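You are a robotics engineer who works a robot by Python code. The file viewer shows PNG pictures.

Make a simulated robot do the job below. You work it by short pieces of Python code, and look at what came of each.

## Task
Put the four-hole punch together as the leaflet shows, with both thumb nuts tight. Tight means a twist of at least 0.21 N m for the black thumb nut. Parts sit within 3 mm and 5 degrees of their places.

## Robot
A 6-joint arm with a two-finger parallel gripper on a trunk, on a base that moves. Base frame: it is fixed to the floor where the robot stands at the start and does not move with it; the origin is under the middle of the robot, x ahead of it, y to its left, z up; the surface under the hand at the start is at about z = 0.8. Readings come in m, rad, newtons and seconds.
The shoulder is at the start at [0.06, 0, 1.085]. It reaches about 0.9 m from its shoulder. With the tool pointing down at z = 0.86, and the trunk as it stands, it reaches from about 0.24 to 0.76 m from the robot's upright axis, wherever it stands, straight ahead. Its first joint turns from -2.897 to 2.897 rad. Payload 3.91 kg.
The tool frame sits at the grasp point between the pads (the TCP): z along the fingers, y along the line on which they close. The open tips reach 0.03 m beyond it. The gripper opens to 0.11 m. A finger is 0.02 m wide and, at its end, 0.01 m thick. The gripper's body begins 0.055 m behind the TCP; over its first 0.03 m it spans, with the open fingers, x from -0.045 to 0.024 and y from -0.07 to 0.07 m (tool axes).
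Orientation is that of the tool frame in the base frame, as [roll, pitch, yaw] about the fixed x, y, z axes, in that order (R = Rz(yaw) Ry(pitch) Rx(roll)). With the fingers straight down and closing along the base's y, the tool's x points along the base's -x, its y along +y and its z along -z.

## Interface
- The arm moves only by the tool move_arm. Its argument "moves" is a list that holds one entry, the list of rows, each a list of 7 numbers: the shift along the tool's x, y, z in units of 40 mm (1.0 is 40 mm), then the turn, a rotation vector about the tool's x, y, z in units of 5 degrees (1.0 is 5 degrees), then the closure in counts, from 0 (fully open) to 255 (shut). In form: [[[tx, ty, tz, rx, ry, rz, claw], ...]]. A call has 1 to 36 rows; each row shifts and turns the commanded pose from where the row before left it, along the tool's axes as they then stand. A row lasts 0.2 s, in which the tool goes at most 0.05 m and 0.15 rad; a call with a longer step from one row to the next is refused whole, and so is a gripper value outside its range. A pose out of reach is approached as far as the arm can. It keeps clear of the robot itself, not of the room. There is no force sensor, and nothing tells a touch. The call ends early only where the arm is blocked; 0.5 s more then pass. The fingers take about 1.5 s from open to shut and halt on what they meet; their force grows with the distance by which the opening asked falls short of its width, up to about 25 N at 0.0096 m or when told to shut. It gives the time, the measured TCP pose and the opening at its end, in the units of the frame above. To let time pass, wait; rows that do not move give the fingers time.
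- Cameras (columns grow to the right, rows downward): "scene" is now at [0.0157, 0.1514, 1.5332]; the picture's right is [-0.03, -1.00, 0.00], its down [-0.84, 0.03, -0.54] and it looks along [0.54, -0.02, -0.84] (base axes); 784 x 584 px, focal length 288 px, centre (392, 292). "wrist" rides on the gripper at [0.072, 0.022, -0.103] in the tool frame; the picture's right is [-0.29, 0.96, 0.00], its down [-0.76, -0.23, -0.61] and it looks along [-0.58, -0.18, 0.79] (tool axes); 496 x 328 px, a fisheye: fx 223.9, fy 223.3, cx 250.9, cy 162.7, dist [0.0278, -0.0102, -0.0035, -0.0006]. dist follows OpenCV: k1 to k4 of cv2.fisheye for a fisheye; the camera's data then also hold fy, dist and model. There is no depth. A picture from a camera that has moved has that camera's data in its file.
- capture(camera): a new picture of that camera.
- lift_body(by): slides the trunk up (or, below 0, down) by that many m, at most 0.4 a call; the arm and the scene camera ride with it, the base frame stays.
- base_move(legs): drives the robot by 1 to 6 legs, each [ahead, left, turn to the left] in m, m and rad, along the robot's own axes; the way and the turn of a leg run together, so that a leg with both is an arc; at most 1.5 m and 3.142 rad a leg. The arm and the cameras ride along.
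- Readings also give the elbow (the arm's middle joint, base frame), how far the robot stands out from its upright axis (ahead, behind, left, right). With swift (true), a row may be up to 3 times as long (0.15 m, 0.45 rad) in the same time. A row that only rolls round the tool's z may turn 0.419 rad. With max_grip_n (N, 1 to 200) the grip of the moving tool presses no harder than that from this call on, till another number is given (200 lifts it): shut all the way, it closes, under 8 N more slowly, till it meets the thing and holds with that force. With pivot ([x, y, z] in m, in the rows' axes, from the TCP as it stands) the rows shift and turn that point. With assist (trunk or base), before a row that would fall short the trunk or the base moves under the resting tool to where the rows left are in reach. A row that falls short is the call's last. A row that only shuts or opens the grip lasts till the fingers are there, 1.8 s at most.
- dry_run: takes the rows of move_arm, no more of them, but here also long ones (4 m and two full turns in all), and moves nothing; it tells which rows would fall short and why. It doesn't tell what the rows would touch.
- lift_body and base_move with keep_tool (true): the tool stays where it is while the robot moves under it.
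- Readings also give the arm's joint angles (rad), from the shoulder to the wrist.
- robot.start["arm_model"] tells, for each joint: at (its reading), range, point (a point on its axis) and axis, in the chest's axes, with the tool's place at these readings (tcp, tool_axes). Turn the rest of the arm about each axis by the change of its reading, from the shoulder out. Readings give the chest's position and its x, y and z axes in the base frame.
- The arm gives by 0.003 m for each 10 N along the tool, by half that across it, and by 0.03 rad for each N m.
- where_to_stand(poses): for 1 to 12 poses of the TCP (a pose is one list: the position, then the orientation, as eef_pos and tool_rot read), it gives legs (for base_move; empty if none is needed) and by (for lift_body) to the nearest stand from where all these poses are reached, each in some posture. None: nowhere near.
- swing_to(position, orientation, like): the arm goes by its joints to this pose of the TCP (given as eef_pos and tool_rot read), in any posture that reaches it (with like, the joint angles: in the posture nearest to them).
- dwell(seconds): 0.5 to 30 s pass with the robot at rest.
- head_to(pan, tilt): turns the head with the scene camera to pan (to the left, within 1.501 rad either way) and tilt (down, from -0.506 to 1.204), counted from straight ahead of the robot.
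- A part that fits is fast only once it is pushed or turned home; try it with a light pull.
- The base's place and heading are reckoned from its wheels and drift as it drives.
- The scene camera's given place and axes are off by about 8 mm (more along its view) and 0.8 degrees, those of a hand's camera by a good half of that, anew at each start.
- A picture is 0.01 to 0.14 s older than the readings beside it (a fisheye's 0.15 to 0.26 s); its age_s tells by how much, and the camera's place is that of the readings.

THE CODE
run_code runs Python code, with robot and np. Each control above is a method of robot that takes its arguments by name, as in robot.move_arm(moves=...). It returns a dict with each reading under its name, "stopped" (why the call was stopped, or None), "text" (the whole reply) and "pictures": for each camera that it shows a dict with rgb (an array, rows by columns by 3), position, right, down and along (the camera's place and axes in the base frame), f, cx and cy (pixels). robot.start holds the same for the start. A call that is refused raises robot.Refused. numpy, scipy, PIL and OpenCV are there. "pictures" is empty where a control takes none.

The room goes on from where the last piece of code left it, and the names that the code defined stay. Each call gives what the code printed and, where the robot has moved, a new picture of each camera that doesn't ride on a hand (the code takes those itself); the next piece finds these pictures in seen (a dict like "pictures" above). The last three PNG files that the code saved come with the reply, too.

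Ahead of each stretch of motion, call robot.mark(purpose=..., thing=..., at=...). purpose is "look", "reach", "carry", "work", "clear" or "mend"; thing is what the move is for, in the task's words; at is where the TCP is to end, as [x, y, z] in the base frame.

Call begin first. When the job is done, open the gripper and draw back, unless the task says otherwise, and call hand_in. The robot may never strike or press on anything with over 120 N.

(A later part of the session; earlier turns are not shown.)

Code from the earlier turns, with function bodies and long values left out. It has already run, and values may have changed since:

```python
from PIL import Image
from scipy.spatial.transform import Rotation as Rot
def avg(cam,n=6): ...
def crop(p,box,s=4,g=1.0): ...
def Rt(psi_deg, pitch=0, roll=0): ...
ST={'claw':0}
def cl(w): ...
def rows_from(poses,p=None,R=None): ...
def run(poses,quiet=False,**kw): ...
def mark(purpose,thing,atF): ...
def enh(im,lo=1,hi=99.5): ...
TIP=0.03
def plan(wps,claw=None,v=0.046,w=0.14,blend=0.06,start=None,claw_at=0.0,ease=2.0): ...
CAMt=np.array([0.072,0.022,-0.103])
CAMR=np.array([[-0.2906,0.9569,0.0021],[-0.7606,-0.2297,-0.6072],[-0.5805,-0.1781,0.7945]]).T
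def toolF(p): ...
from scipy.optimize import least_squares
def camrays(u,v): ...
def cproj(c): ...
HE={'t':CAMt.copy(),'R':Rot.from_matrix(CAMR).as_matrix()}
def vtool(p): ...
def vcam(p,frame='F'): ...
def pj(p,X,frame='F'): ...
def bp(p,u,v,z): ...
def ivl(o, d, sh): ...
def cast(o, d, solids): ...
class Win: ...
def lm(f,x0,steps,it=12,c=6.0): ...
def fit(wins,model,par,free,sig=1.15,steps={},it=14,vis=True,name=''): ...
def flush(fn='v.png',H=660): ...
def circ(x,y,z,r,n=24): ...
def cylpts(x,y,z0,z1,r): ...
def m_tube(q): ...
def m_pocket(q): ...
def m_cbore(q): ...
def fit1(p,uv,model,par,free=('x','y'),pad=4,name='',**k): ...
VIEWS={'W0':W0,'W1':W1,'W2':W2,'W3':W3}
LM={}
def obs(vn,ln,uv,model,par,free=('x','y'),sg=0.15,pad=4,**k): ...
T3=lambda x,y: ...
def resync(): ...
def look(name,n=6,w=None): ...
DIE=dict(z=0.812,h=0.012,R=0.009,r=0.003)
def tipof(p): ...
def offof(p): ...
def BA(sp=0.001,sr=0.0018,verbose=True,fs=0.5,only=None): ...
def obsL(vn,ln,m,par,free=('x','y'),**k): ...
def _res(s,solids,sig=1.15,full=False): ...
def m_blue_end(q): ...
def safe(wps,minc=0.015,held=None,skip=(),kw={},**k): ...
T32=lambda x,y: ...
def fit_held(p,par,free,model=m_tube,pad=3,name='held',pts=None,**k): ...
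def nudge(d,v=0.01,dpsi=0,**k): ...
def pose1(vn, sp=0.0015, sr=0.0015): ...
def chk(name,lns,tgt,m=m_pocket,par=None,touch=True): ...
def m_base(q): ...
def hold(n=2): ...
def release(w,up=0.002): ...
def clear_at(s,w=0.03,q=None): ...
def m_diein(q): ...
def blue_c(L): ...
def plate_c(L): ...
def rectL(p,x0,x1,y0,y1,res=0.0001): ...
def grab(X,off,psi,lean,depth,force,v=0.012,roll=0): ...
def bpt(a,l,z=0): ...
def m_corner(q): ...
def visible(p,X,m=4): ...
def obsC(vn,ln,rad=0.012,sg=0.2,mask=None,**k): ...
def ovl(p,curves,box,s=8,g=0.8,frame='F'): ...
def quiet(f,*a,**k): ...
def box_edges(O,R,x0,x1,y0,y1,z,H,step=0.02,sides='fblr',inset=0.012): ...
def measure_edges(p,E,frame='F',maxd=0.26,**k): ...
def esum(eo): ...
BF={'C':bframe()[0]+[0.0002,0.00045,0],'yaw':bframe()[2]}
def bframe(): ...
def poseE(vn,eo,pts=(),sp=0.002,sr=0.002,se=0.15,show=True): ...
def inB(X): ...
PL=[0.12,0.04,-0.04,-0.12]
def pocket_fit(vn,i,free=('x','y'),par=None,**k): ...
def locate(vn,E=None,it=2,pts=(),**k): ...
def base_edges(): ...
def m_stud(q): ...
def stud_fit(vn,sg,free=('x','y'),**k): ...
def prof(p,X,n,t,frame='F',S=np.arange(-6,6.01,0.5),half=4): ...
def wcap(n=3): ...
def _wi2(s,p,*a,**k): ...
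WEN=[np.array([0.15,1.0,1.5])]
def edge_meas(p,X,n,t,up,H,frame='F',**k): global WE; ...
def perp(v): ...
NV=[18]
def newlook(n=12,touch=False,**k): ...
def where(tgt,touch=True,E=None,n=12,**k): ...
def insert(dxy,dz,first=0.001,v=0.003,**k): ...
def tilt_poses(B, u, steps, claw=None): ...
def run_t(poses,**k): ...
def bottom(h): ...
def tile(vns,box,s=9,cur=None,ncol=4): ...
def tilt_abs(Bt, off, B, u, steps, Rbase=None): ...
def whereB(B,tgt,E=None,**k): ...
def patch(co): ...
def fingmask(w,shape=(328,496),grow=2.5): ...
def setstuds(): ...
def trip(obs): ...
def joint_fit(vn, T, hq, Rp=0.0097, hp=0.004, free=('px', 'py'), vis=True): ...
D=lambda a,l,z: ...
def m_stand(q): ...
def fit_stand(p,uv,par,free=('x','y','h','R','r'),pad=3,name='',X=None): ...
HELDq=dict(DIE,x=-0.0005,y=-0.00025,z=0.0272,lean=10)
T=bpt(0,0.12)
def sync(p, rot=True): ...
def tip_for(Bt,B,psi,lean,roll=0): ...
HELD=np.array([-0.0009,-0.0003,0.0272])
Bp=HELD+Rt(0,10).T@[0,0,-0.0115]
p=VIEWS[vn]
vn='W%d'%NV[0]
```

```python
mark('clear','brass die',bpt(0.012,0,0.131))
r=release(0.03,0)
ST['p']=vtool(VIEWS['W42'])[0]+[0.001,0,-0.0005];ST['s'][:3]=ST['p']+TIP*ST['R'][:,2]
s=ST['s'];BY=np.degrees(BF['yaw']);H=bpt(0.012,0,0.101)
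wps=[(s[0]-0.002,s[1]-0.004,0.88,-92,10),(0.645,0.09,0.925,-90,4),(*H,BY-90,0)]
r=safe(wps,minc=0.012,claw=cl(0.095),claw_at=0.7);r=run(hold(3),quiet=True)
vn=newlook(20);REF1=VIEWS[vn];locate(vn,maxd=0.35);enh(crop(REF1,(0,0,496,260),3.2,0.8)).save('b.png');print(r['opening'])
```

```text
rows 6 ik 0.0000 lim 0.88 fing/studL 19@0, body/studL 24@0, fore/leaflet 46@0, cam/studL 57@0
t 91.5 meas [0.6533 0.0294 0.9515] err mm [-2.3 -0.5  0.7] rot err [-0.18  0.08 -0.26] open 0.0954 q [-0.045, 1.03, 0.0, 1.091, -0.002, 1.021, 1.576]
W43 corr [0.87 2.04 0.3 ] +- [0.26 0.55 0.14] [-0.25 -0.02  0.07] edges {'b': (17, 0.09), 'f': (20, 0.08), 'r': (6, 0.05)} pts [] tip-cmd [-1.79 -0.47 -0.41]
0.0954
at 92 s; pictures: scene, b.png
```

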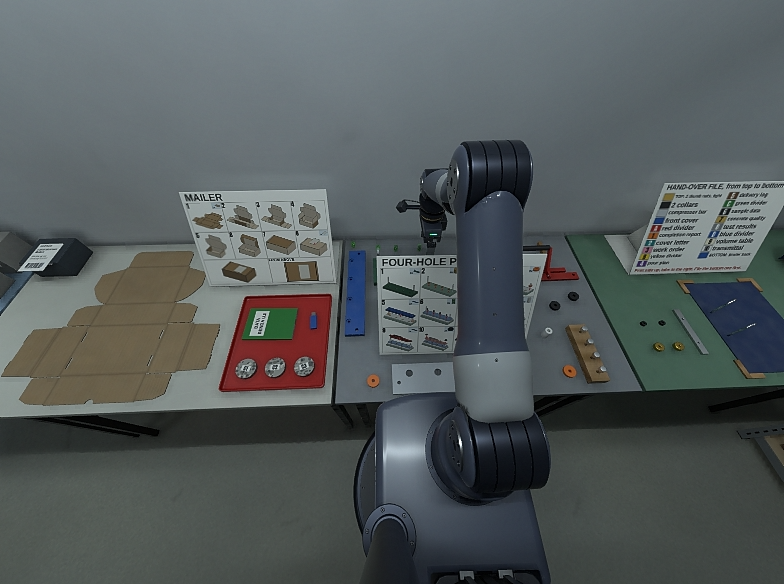

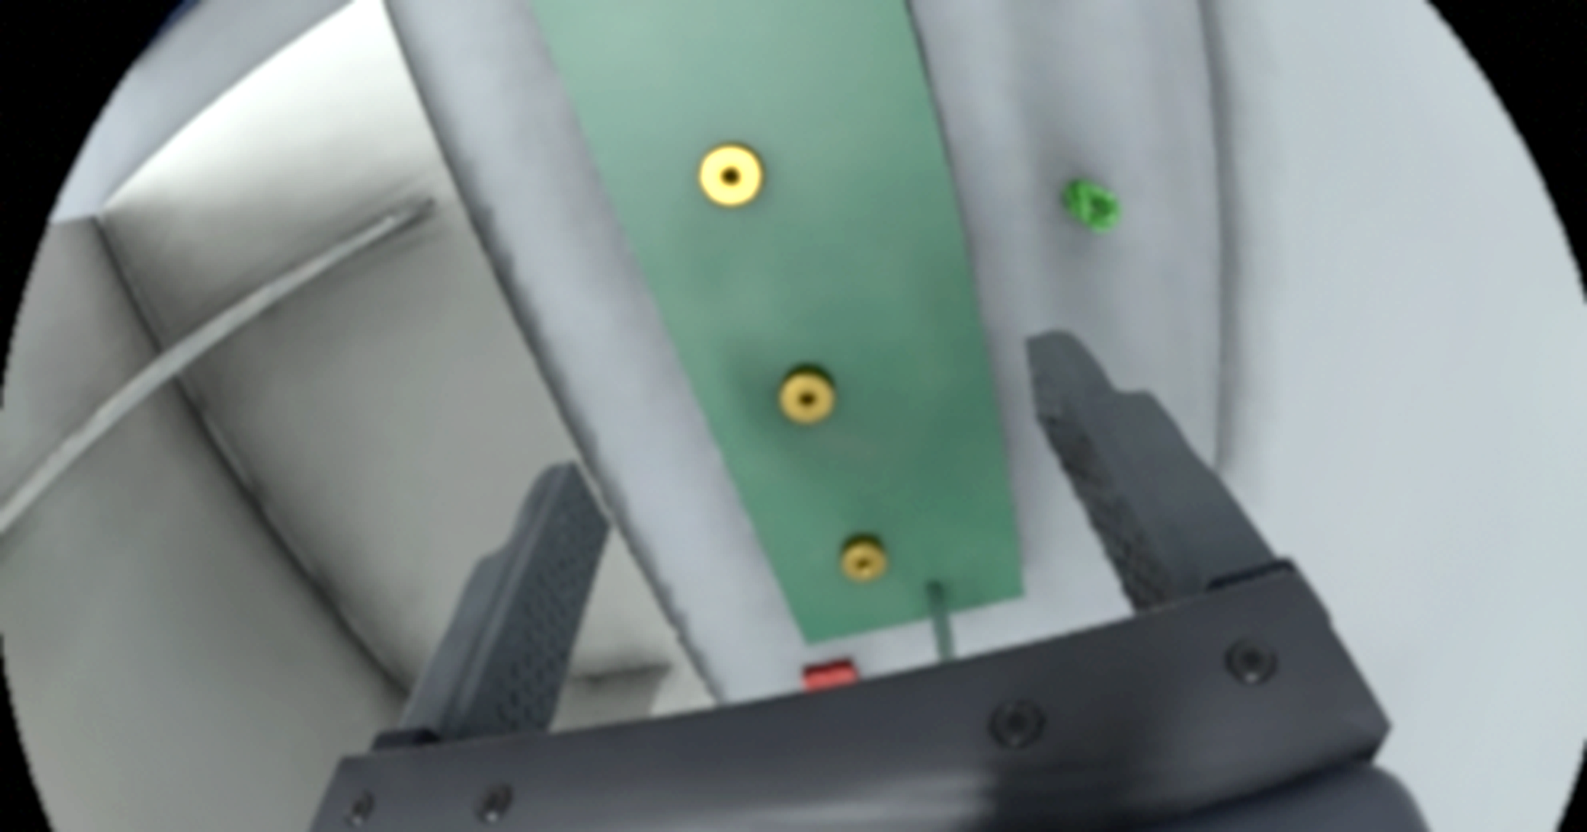

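```python
def die_fit(vn,i,zt=0.0078,free=('x','y'),h=0.008,**k):
    X=bpt(0,PL[i],zt);q=quiet(fit1,VIEWS[vn],None,m_tube,dict(DIE,x=X[0],y=X[1],z=X[2],h=h),free,pad=3,**k);Y=np.array([q['x'],q['y'],q['z']])
    print(vn,'die',i+1,((inB(Y)-[0,PL[i],zt])*1000).round(2)[:2],{k_:round(q[k_]*1000,2) for k_ in free[2:]},'rms %.2f'%q['rms']);return Y
Ys=[die_fit('W43',i) for i in (1,2,3)];flush(H=400)
poseE('W43',REF1['eo'],[(bpt(0,PL[i],0.0078),pj(REF1,Y),0.4) for i,Y in zip((1,2,3),Ys)])
Ys=[die_fit('W43',i,vis=False) for i in (1,2,3)]
# plate model from the earlier views
def pframe():
    C=(LM['ph1']+LM['ph4'])/2;dd=LM['ph4']-LM['ph1'];yaw=np.arctan2(-dd[0],dd[1]);return C,Rot.from_euler('z',yaw).as_matrix(),yaw
PD=dict(f=0.028,b=0.053,L=0.168)
def plate_edges(C=None,R=None,step=0.014):
    if C is None: C,R,_=pframe()
    return box_edges(C,R,-PD['f'],PD['b'],-PD['L'],PD['L'],0,0.007,step=step)
WEN[0]=np.array([1.,0.5,0.5])
for v in ('W37','W38','W15','W16','W1'):
    print(v,esum(measure_edges(VIEWS[v],plate_edges(),rng=0.0045,maxd=0.6)))
print(pframe()[0],np.degrees(pframe()[2]))
```

```text
W43 die 2 [ 0.06 -0.24] {} rms 2.55
W43 die 3 [-0.53 -1.39] {} rms 1.52
W43 die 4 [-0.26 -0.78] {} rms 1.73
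W43 corr [0.85 2.46 0.29] +- [0.26 0.41 0.14] [-0.32 -0.03  0.08] edges {'b': (17, 0.08), 'f': (20, 0.07), 'r': (6, 0.05)} pts [[-0.05, 0.06], [0.16, -0.99], [0.08, -0.38]] tip-cmd [-1.8  -0.08 -0.42]
W43 die 2 [0.04 0.02] {} rms 2.39
W43 die 3 [-0.55 -1.19] {} rms 1.51
W43 die 4 [-0.24 -0.62] {} rms 1.73
W37 {'b': (4, 1.79, 0.02), 'l': (7, -0.01, 0.04)}
W38 {'b': (4, 2.12, 0.04), 'l': (7, -1.57, 0.58)}
W15 {'f': (1, -0.13, 0.0), 'r': (7, 1.93, 0.02)}
W16 {'r': (4, 1.33, 0.01)}
W1 {'b': (10, 1.62, 0.16), 'f': (23, -1.28, 0.12), 'l': (6, -0.59, 0.1)}
[ 0.296  -0.0267  0.8078] -178.84276417891144
at 92 s; pictures: v.png
```

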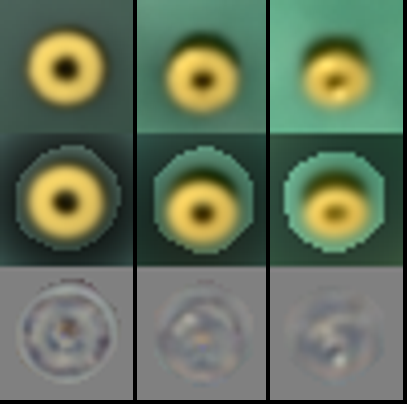

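```python
PD.update(f=0.0273,b=0.0548,L=0.1695)
C,Rp,py=pframe();G=C+Rp@[0.0137,0,0];psi=np.degrees(py)+270;print(G,psi)
sync(REF1)
mark('reach','plate',(G[0],G[1],0.832))
wps=[(0.645,0.025,1.125,-40,0),(0.37,-0.02,1.125,45,0),(G[0]+0.005,G[1],0.97,psi,0),(G[0],G[1],0.838,psi,0)]
poses,_=plan(wps,blend=0.08,claw=cl(0.098));print(robot.dry_run(moves=[rows_from(poses)])['text'])
r=safe(wps,minc=0.012,blend=0.08,claw=cl(0.098));r=run(hold(1),quiet=True)
vn=newlook();p=VIEWS[vn];enh(crop(p,(0,0,496,260),3.2,0.8)).save('b.png')
```

```text
[ 0.2823 -0.0269  0.8078] 91.15723582108856
every row is in reach
rows 26 ik 0.0000 lim 0.26 fing/leaflet 22@25, fing/foot 26@25, body/leaflet 56@25, body/wall 78@3
t 98.4 meas [ 0.2832 -0.0305  0.8693] err mm [ 1.  -3.5  1.3] rot err [ 0.06  0.04 -0.02] open 0.0985 q [0.169, 0.852, 0.0, 2.363, -0.033, -0.073, -1.73]
at 99 s; pictures: scene, b.png
```

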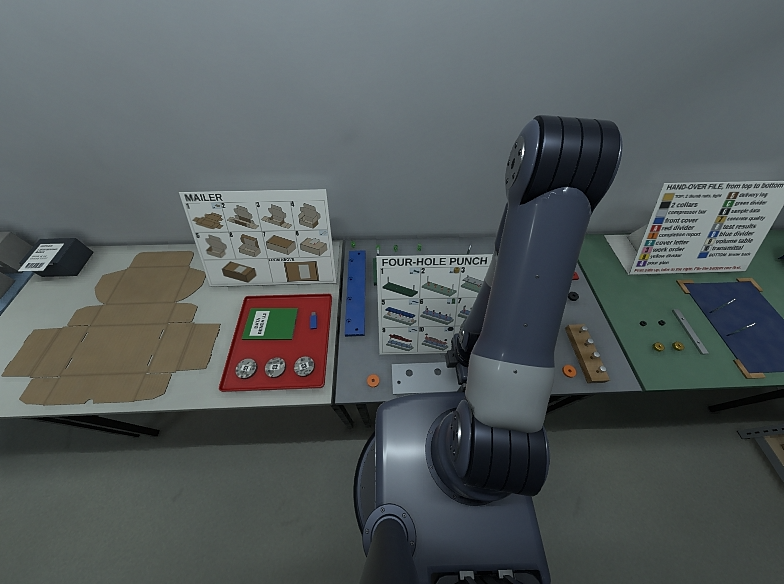

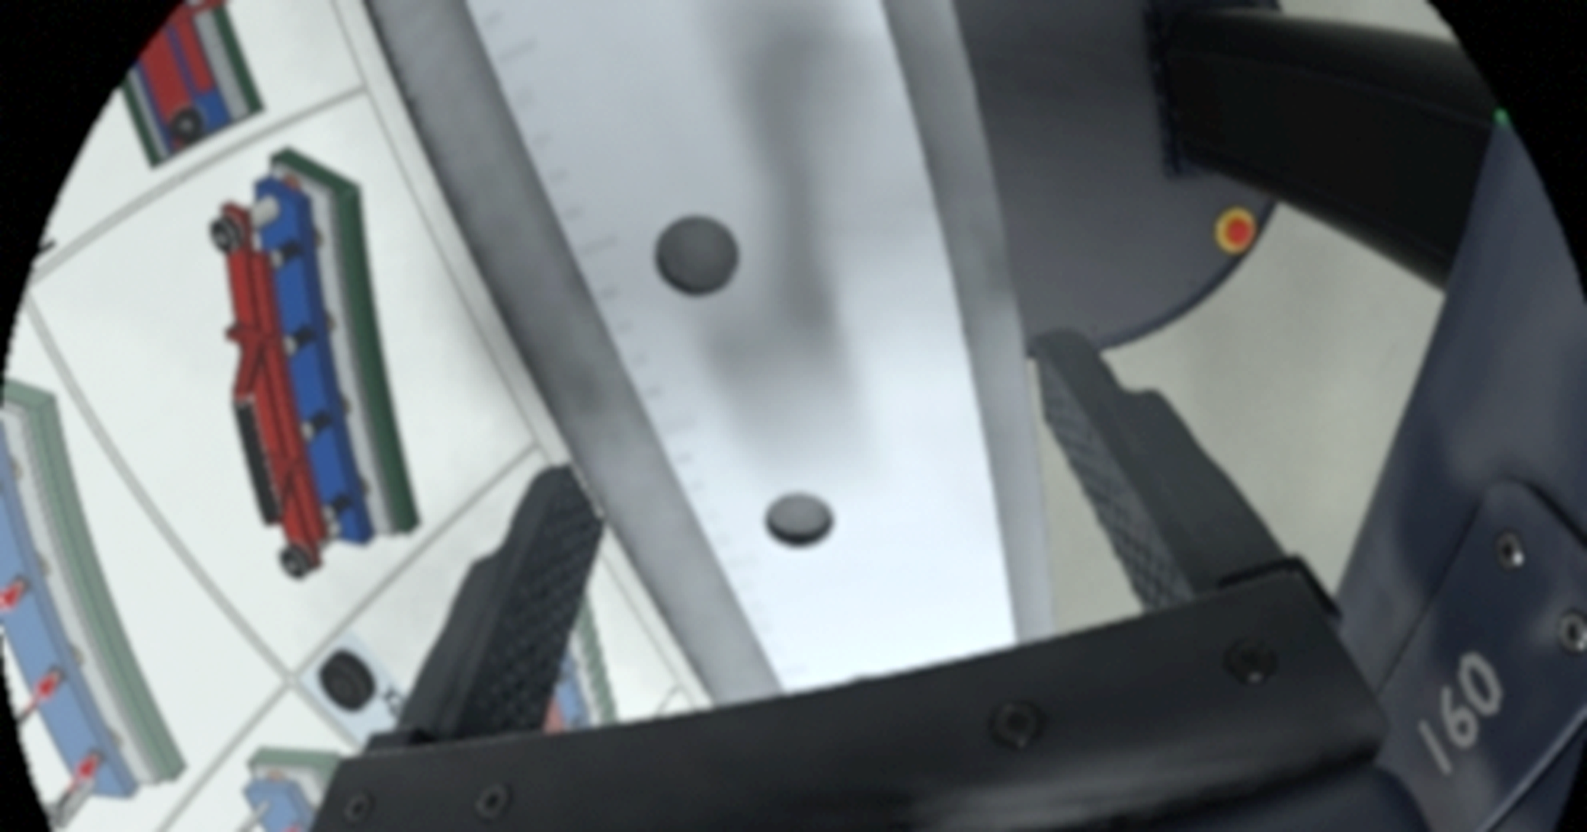

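```python
W44=p
enh(rectL(p,0.19,0.35,0.0,0.09,0.0001)).save('a.png')
def rigid_fit(p,O,R,E,holes,frame='F',free_dims=False,sp=0.003,sr=0.02,it=2,show=True,se=0.12,maxd=0.3):
    # pose of a bar (O,R) from edges E(O,R) and holes [(local point, model, par)]
    for i in range(it):
        eo=measure_edges(p,E(O,R),frame,rng=0.0045 if i==0 else 0.002,maxd=maxd)
        pts=[]
        for L,mod,par in holes:
            X=O+R@L;u=pj(p,X,frame)
            if not (8<u[0]<488 and 8<u[1]<320 and p['fm'][int(u[1]),int(u[0])]): continue
            m2=lambda q:[(a,b,X+R@[q['x'],q['y'],0],R) for a,b,_,_ in mod(dict(q,x=0,y=0,z=0))]
            q=quiet(fit,[Win(p,X+circ(0,0,0,par['R'])@R.T,frame,pad=4)],m2,dict(par,x=0,y=0),['x','y','R'],vis=i==it-1)
            pts.append((np.array(L,float),pj(p,X+R@[q['x'],q['y'],0],frame),q['R']))
        XL=np.array([(e['X']-O)@R for e in eo]).reshape(-1,3);U=np.array([e['u'] for e in eo]).reshape(-1,2);N=np.array([e['n'] for e in eo]).reshape(-1,2)
        sf=np.array([e['nm']=='f' for e in eo]);sb=np.array([e['nm']=='b' for e in eo])
        HL=np.array([a for a,_,_ in pts]).reshape(-1,3);HU=np.array([b for _,b,_ in pts]).reshape(-1,2)
        def f(x):
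            R2=R@Rot.from_rotvec(x[3:6]).as_matrix();O2=O+R@x[:3];XX=XL.copy();XX[:,0]+=sb*x[7]-sf*x[6]
            return np.r_[((pj(p,O2+XX@R2.T,frame)-U)*N).sum(1)/se,(pj(p,O2+HL@R2.T,frame)-HU).ravel()/0.15,x[:3]/sp,x[3:6]/sr,x[6:]/(0.002 if free_dims else 1e-5)]
        s=least_squares(f,np.zeros(8),x_scale=1e-3,loss='soft_l1',f_scale=1.5);x=s.x
        O,R=O+R@x[:3],R@Rot.from_rotvec(x[3:6]).as_matrix()
    sd=np.sqrt(np.diag(np.linalg.inv(s.jac.T@s.jac)));rr=s.fun[:len(eo)]*se
    if show: print('O',O,'+-',(sd[:3]*1000).round(2),'rot +-',np.degrees(sd[3:6]).round(2),'dims',(x[6:]*1000).round(2),'edges',{nm:(len(v),round(float(np.sqrt(np.mean(np.square(v)))),2)) for nm in sorted({e['nm'] for e in eo}) for v in [[a for a,e in zip(rr,eo) if e['nm']==nm]]},'holes',(s.fun[len(eo):-8]*0.15).round(2),[round(c*1000,2) for _,_,c in pts])
    return O,R,x[6:]
PHOLES=[((0,y,0),m_pocket,dict(h=0.007,R=0.0097)) for y in PL]
C,Rp,py=pframe()
O,R,dm=rigid_fit(p,C,Rp,plate_edges,PHOLES,free_dims=True,sr=np.array([0.002,0.002,0.01]));flush(H=400)
print(Rot.from_matrix(R).as_euler('xyz',degrees=True),tipof(p))
```

```text
O [ 0.296  -0.0245  0.807 ] +- [0.13 0.19 0.42] rot +- [0.07 0.11 0.02] dims [-0.17  0.19] edges {'b': (13, 0.07), 'f': (15, 0.05)} holes [ 0.06 -0.02 -0.07  0.03] [np.float64(9.89), np.float64(9.78)]
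[   0.1748   -0.0006 -178.857 ] [ 0.2813 -0.0312  0.8386]
at 99 s; pictures: a.png, v.png
```

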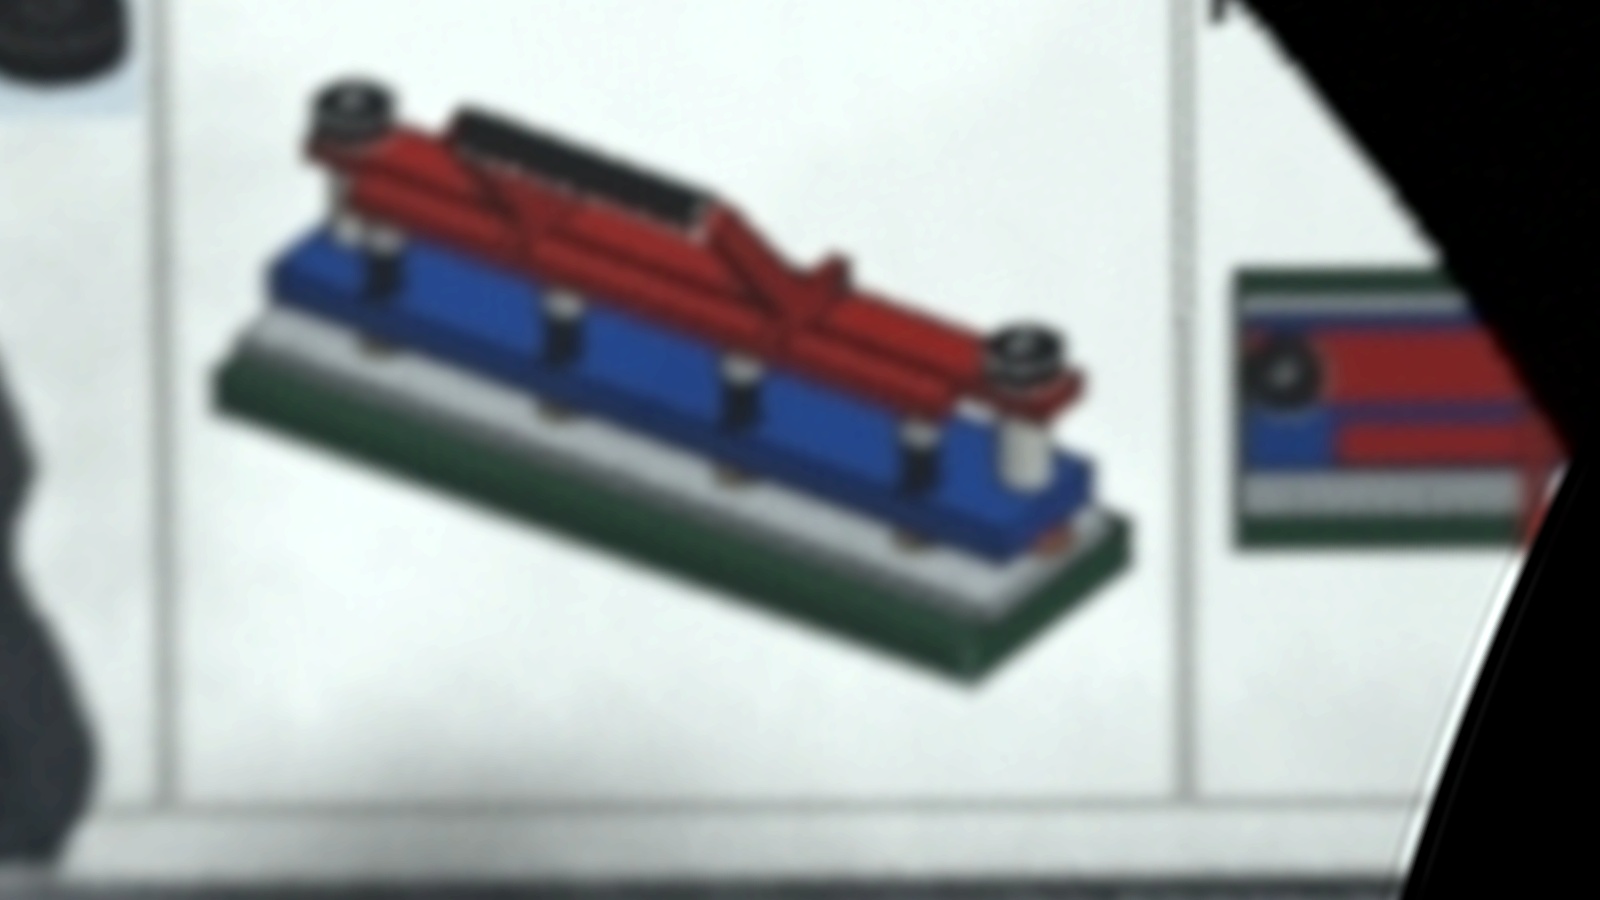

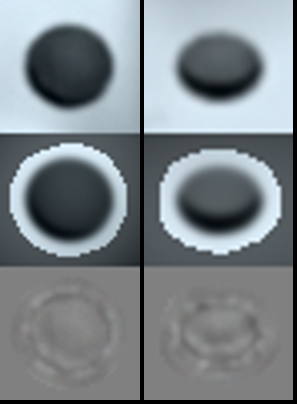

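```python
import inspect,time
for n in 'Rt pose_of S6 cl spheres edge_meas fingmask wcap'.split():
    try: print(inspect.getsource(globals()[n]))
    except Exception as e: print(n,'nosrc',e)
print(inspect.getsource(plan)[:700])
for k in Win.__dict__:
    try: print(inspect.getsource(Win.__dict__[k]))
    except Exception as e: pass
print(TIP,HE,CAMt,CAMR)
crop(p,(0,0,496,328),3,0.8).save('a.png')
sc=avg('scene',4); Image.fromarray(sc['rgb']).resize((1568,1168),Image.LANCZOS).save('b.png')
crop(VIEWS['W43'],(0,0,496,328),3,0.8).save('c.png')
```

```text
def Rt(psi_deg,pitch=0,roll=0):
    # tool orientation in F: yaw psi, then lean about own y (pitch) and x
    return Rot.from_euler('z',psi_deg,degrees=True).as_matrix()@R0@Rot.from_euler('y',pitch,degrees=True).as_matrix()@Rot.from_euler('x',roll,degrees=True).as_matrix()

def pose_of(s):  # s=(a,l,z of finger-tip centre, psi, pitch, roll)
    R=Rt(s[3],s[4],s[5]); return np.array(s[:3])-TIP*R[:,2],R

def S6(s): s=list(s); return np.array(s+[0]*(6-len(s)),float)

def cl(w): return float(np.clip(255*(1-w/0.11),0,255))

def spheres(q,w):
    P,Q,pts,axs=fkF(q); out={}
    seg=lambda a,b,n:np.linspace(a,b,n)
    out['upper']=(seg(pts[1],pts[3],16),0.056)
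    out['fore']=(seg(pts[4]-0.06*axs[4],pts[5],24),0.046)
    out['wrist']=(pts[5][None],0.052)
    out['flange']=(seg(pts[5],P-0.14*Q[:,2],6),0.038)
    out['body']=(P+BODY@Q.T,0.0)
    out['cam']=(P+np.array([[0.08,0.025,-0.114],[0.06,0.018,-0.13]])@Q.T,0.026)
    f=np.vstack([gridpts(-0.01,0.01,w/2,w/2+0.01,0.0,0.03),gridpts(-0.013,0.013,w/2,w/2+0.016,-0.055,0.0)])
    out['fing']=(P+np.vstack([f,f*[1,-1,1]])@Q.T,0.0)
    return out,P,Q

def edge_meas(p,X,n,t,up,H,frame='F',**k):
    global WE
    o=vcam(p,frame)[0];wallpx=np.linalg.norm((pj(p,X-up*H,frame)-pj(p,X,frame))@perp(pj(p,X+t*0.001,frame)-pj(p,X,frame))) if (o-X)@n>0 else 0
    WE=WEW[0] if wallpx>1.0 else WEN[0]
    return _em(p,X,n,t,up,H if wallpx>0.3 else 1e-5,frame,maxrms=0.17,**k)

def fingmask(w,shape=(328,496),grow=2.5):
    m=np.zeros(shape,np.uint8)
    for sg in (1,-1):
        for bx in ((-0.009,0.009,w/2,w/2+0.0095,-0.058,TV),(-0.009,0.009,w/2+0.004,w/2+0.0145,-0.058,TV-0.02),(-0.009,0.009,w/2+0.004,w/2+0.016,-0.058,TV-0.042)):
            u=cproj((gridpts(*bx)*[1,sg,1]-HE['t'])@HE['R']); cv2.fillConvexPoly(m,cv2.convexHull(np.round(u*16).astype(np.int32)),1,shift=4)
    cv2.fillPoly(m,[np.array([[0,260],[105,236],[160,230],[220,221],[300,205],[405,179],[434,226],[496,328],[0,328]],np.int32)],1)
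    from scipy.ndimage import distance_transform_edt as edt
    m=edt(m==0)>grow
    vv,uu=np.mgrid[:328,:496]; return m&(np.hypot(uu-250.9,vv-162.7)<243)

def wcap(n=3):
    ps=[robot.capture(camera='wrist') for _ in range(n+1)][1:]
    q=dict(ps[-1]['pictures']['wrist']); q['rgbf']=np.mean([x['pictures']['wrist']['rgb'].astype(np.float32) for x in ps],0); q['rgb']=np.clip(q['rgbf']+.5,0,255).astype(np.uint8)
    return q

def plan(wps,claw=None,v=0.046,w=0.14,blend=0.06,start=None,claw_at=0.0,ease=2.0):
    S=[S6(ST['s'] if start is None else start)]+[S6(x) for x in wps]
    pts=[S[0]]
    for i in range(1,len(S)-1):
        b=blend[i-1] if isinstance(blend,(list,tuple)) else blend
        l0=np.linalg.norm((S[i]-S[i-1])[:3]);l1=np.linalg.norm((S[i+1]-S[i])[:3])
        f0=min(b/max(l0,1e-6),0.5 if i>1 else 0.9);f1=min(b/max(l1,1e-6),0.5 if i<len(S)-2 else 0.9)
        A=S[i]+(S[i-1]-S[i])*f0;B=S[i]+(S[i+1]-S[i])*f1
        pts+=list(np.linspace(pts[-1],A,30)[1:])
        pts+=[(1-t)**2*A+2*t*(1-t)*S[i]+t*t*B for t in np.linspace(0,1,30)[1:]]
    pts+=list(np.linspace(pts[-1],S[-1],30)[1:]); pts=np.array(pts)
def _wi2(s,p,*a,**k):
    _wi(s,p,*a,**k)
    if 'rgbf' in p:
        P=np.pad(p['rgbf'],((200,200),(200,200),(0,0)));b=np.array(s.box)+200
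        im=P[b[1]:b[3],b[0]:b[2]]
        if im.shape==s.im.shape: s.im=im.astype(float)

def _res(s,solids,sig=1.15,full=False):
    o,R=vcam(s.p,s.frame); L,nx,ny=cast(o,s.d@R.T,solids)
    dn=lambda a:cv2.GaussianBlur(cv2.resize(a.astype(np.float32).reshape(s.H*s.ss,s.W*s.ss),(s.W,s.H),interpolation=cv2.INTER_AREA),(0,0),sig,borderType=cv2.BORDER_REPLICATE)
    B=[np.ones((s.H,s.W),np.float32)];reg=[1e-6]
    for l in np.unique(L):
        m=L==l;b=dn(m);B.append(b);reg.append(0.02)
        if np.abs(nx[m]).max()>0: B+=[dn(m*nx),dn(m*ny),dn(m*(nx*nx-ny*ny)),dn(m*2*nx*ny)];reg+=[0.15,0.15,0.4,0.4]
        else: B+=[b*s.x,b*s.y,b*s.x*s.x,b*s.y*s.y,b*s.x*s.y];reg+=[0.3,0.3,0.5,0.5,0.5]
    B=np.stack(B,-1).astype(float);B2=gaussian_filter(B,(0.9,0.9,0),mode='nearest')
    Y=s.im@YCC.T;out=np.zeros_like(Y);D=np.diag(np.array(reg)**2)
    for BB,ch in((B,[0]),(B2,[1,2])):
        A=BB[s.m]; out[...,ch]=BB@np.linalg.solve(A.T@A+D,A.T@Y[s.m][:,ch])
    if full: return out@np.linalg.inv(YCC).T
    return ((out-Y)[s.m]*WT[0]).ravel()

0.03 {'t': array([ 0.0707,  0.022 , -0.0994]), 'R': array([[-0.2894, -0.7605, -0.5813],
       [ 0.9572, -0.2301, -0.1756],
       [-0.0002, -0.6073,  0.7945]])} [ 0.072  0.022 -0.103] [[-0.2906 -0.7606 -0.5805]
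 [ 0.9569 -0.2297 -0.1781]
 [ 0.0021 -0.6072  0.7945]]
at 99 s; pictures: a.png, b.png, c.png
```

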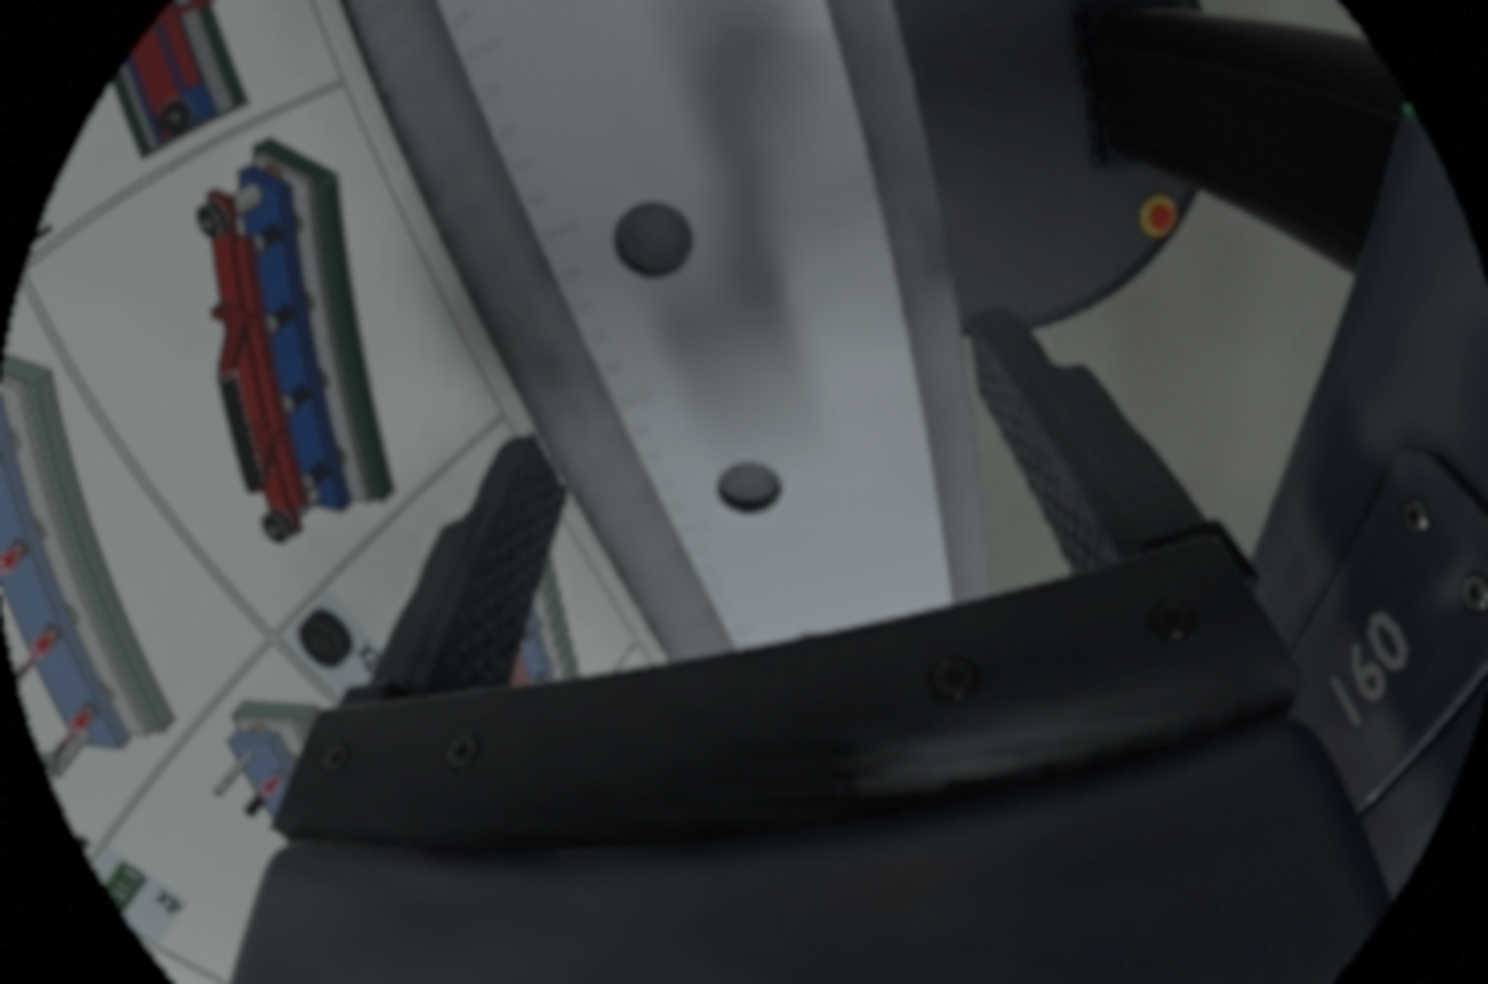

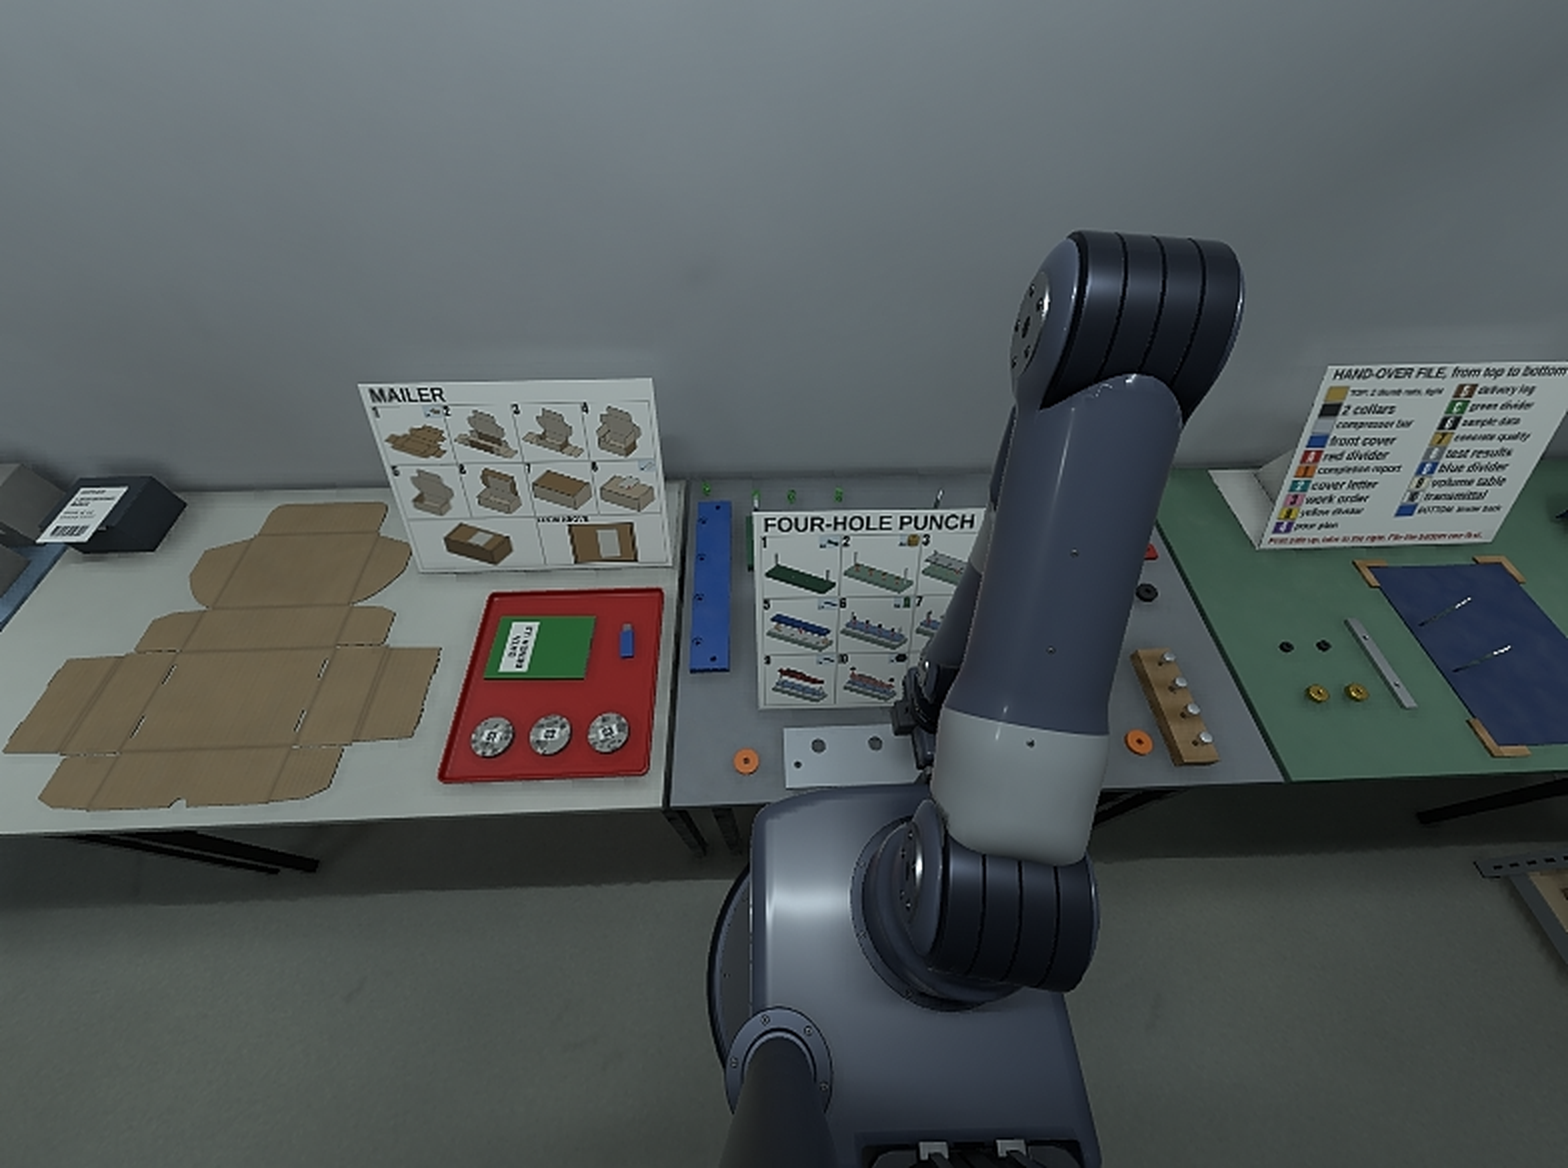

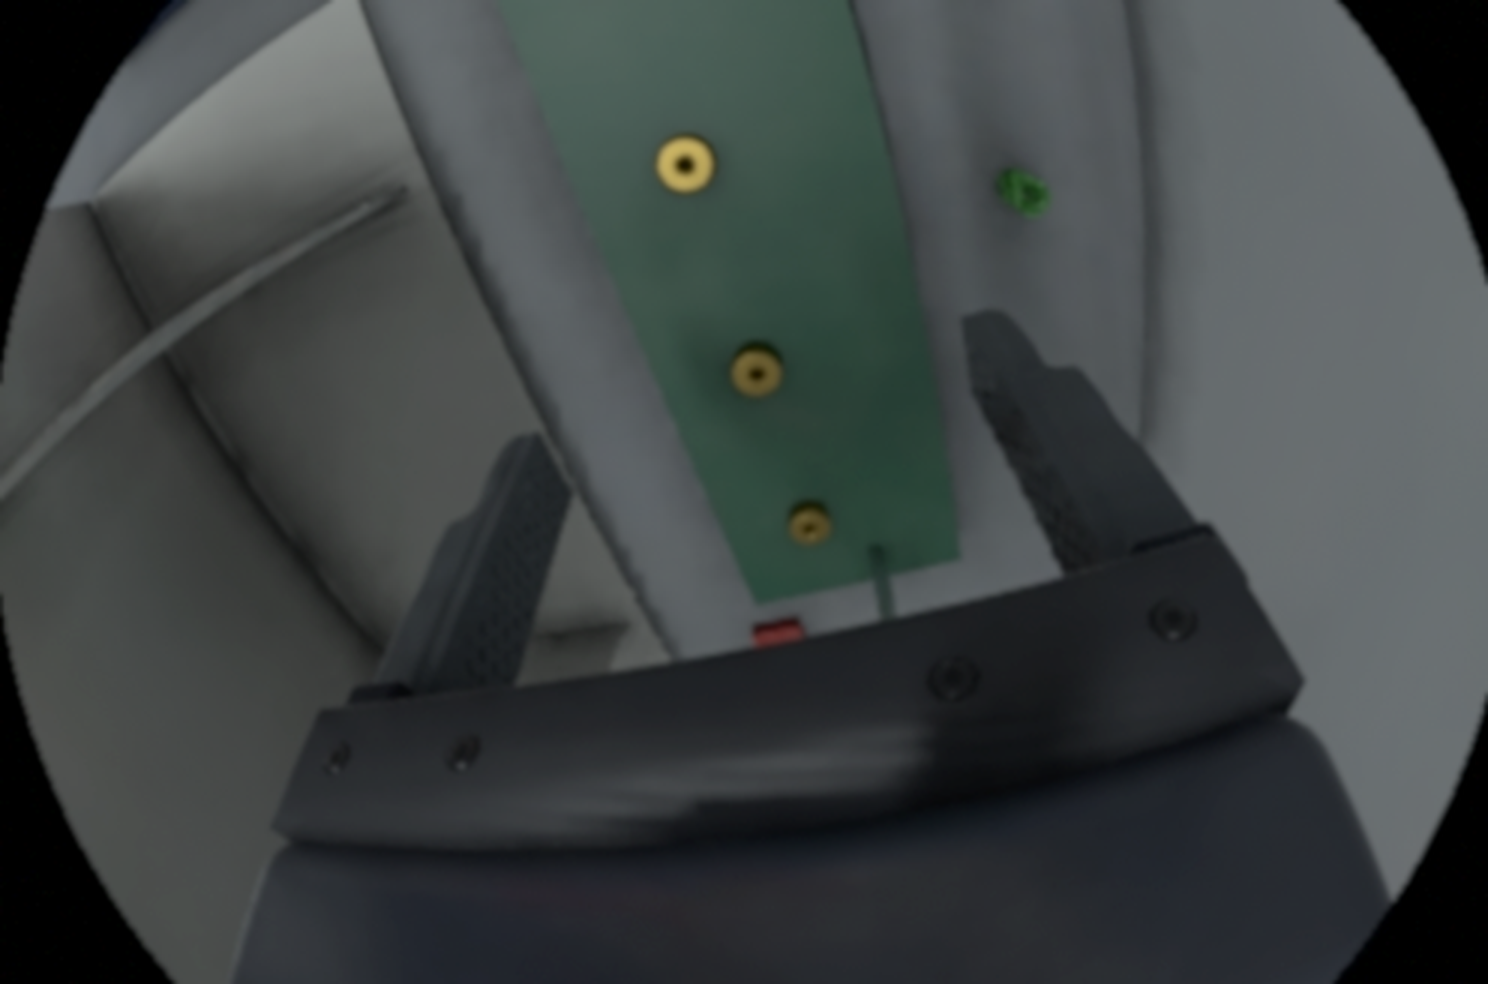

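```python
PD['f']=0.0271;PD['b']=0.0550
G=O+R@[0.0139,0,0];off=offof(p);print(off)
tg=np.r_[G[:2],O[2]-0.0055]-off
mark('reach','silver plate',tg+[0,0,0.03])
r=safe([(*tg,91.15,0,0)],minc=0.001,v=0.02)
run(hold(1),quiet=True)
vn=newlook(10);p=VIEWS[vn]
WEN[0]=np.array([1,0.5,0.5])
O2,R2,dm=rigid_fit(p,O,R,plate_edges,PHOLES,free_dims=True)
P,Q=vtool(p);print('plate in tool',Q.T@(O2-P)*1000,Rot.from_matrix(Q.T@R2).as_euler('xyz',degrees=True));print('tip rel plate',(R2.T@(tipof(p)-O2))*1000)
crop(p,(0,0,496,328),3,0.8).save('a.png');flush()
```

```text
[-0.0009 -0.0043  0.0006]
rows 4 ik 0.0000 lim 0.30 fing/foot 5@3, fing/leaflet 5@3, body/leaflet 36@3, body/foot 73@3
t 100.0 meas [ 0.2829 -0.0244  0.8308] err mm [-0.2 -4.  -0.1] rot err [ 0.06  0.04 -0.02] open 0.0985 q [0.136, 1.021, 0.0, 2.318, -0.012, -0.197, -1.716]
O [ 0.2964 -0.023   0.8089] +- [0.1  0.14 0.29] rot +- [0.08 1.13 0.03] dims [-0.   -0.01] edges {'b': (9, 0.06), 'f': (12, 0.06)} holes [ 0.03 -0.01 -0.04  0.02] [np.float64(9.86), np.float64(9.79)]
plate in tool [  0.2386 -13.4013  23.9928] [-179.6438   -0.1244   90.0603]
tip rel plate [13.4145 -0.2617 -5.9765]
at 100 s; pictures: scene, a.png, v.png
```

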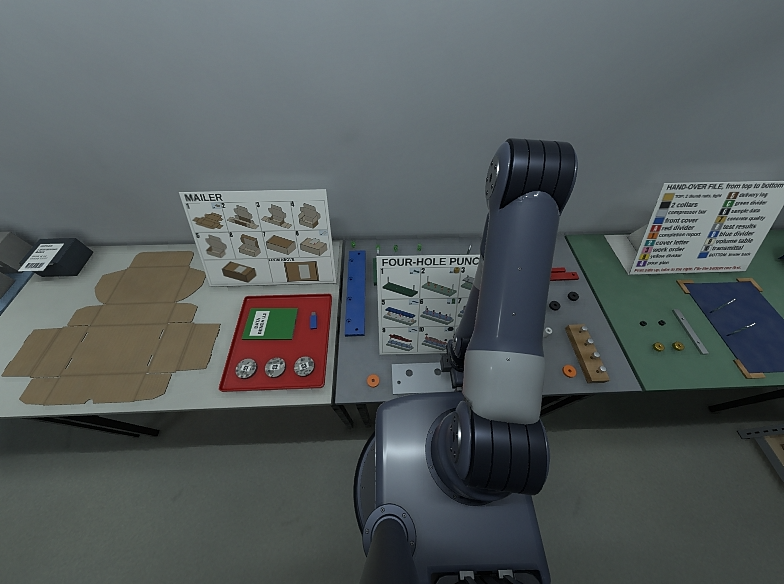

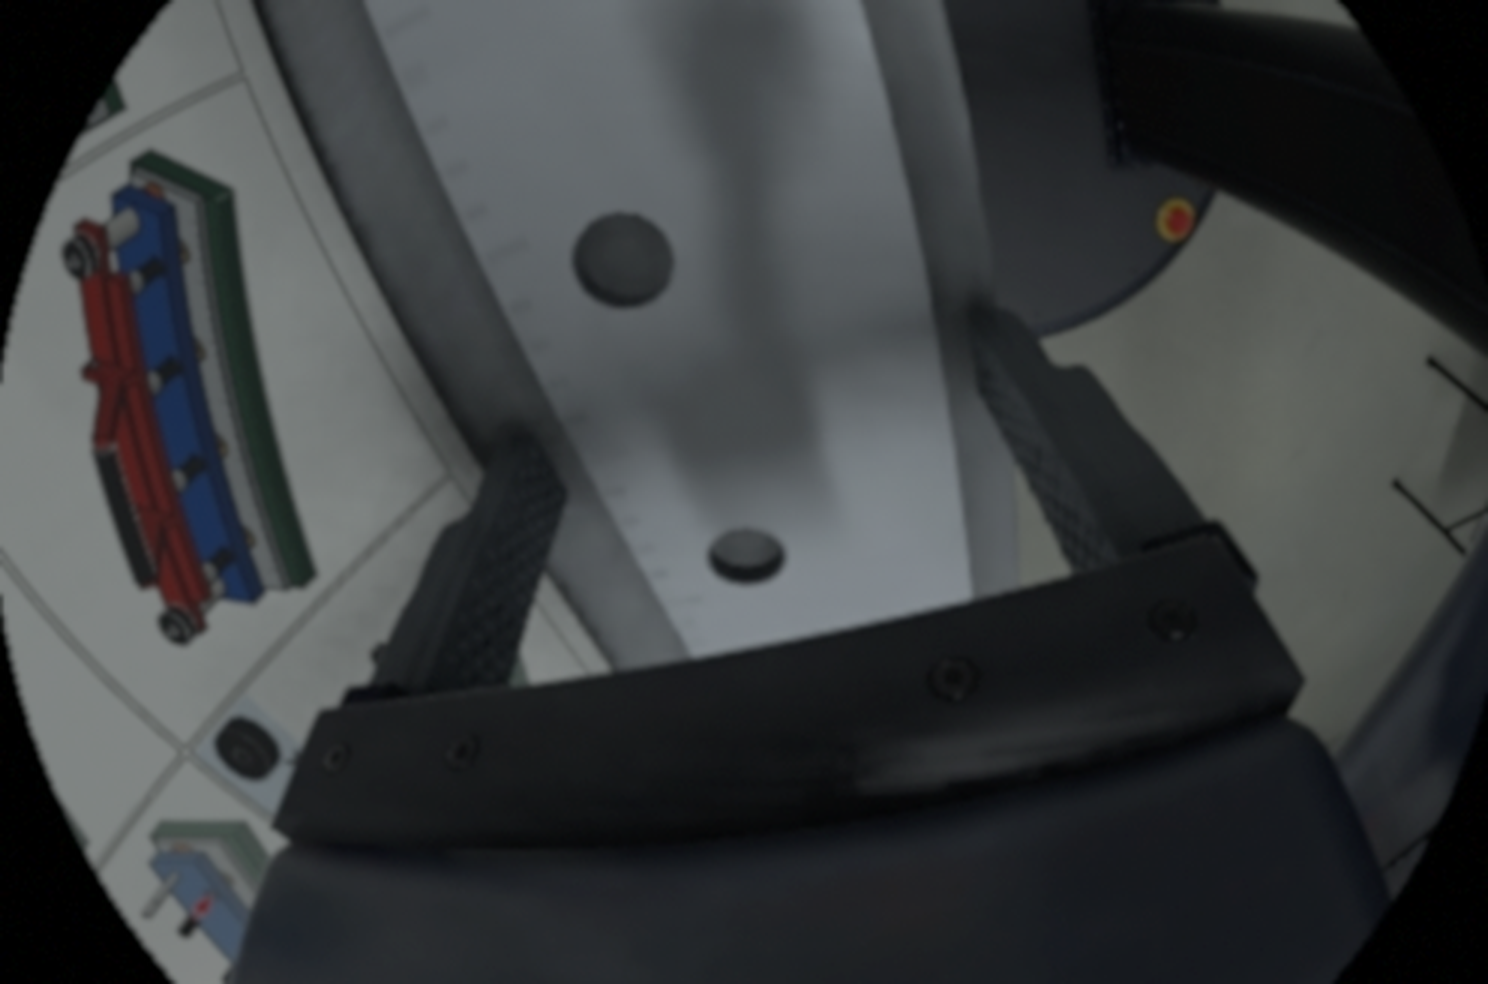

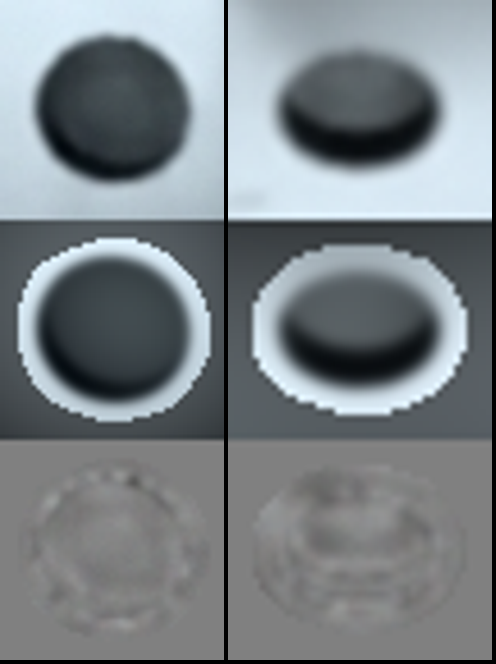

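```python
r=run([(ST['p'],ST['R'],255)],max_grip_n=200)
vn=newlook(10);p=VIEWS[vn]
P,Q=vtool(p);OT=Q.T@(O2-P);RT=Q.T@R2
OT,RT,dm=rigid_fit(p,OT,RT,plate_edges,PHOLES,frame='T',sr=0.01)
print('plate in tool',OT*1000,Rot.from_matrix(RT).as_euler('xyz',degrees=True))
mark('carry','silver plate',bpt(0.0139,0,0.135))
s=ST['s'].copy();s[2]+=0.035
r=safe([s],minc=0.001,v=0.02);run(hold(1),quiet=True)
vn=newlook(10);p=VIEWS[vn]
OT,RT,dm=rigid_fit(p,OT,RT,plate_edges,PHOLES,frame='T',sr=0.01)
print('plate in tool',OT*1000,Rot.from_matrix(RT).as_euler('xyz',degrees=True))
crop(p,(0,0,496,328),3,0.8).save('a.png');flush()
```

```text
t 101.4 meas [ 0.2833 -0.0242  0.8305] err mm [ 0.2 -3.7 -0.4] rot err [ 0.06  0.09 -0.02] open 0.0819 q [0.134, 1.021, 0.0, 2.314, -0.014, -0.192, -1.714]
O [ 0.0005 -0.0145  0.0236] +- [0.05 0.09 0.08] rot +- [0.08 0.31 0.03] dims [0. 0.] edges {'b': (6, 0.09), 'f': (9, 0.02)} holes [-0.   -0.04  0.02  0.07] [np.float64(9.87), np.float64(9.82)]
plate in tool [  0.4682 -14.5021  23.5823] [-179.6707   -0.2539   90.0342]
rows 4 ik 0.0000 lim 0.30 fing/foot 13@0, fing/leaflet 13@0, body/leaflet 39@0, body/foot 78@0
t 102.7 meas [ 0.2823 -0.0229  0.8666] err mm [-0.8 -2.4  0.7] rot err [0.11 0.21 0.1 ] open 0.0819 q [0.131, 0.866, 0.0, 2.361, -0.024, -0.082, -1.698]
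O [ 0.0005 -0.0144  0.0234] +- [0.06 0.09 0.08] rot +- [0.08 0.34 0.03] dims [0. 0.] edges {'b': (6, 0.03), 'f': (9, 0.15)} holes [-0.12  0.01  0.09  0.02] [np.float64(9.87), np.float64(9.76)]
plate in tool [  0.5351 -14.3755  23.3666] [-179.6485   -1.7627   90.0027]
at 103 s; pictures: scene, a.png, v.png
```

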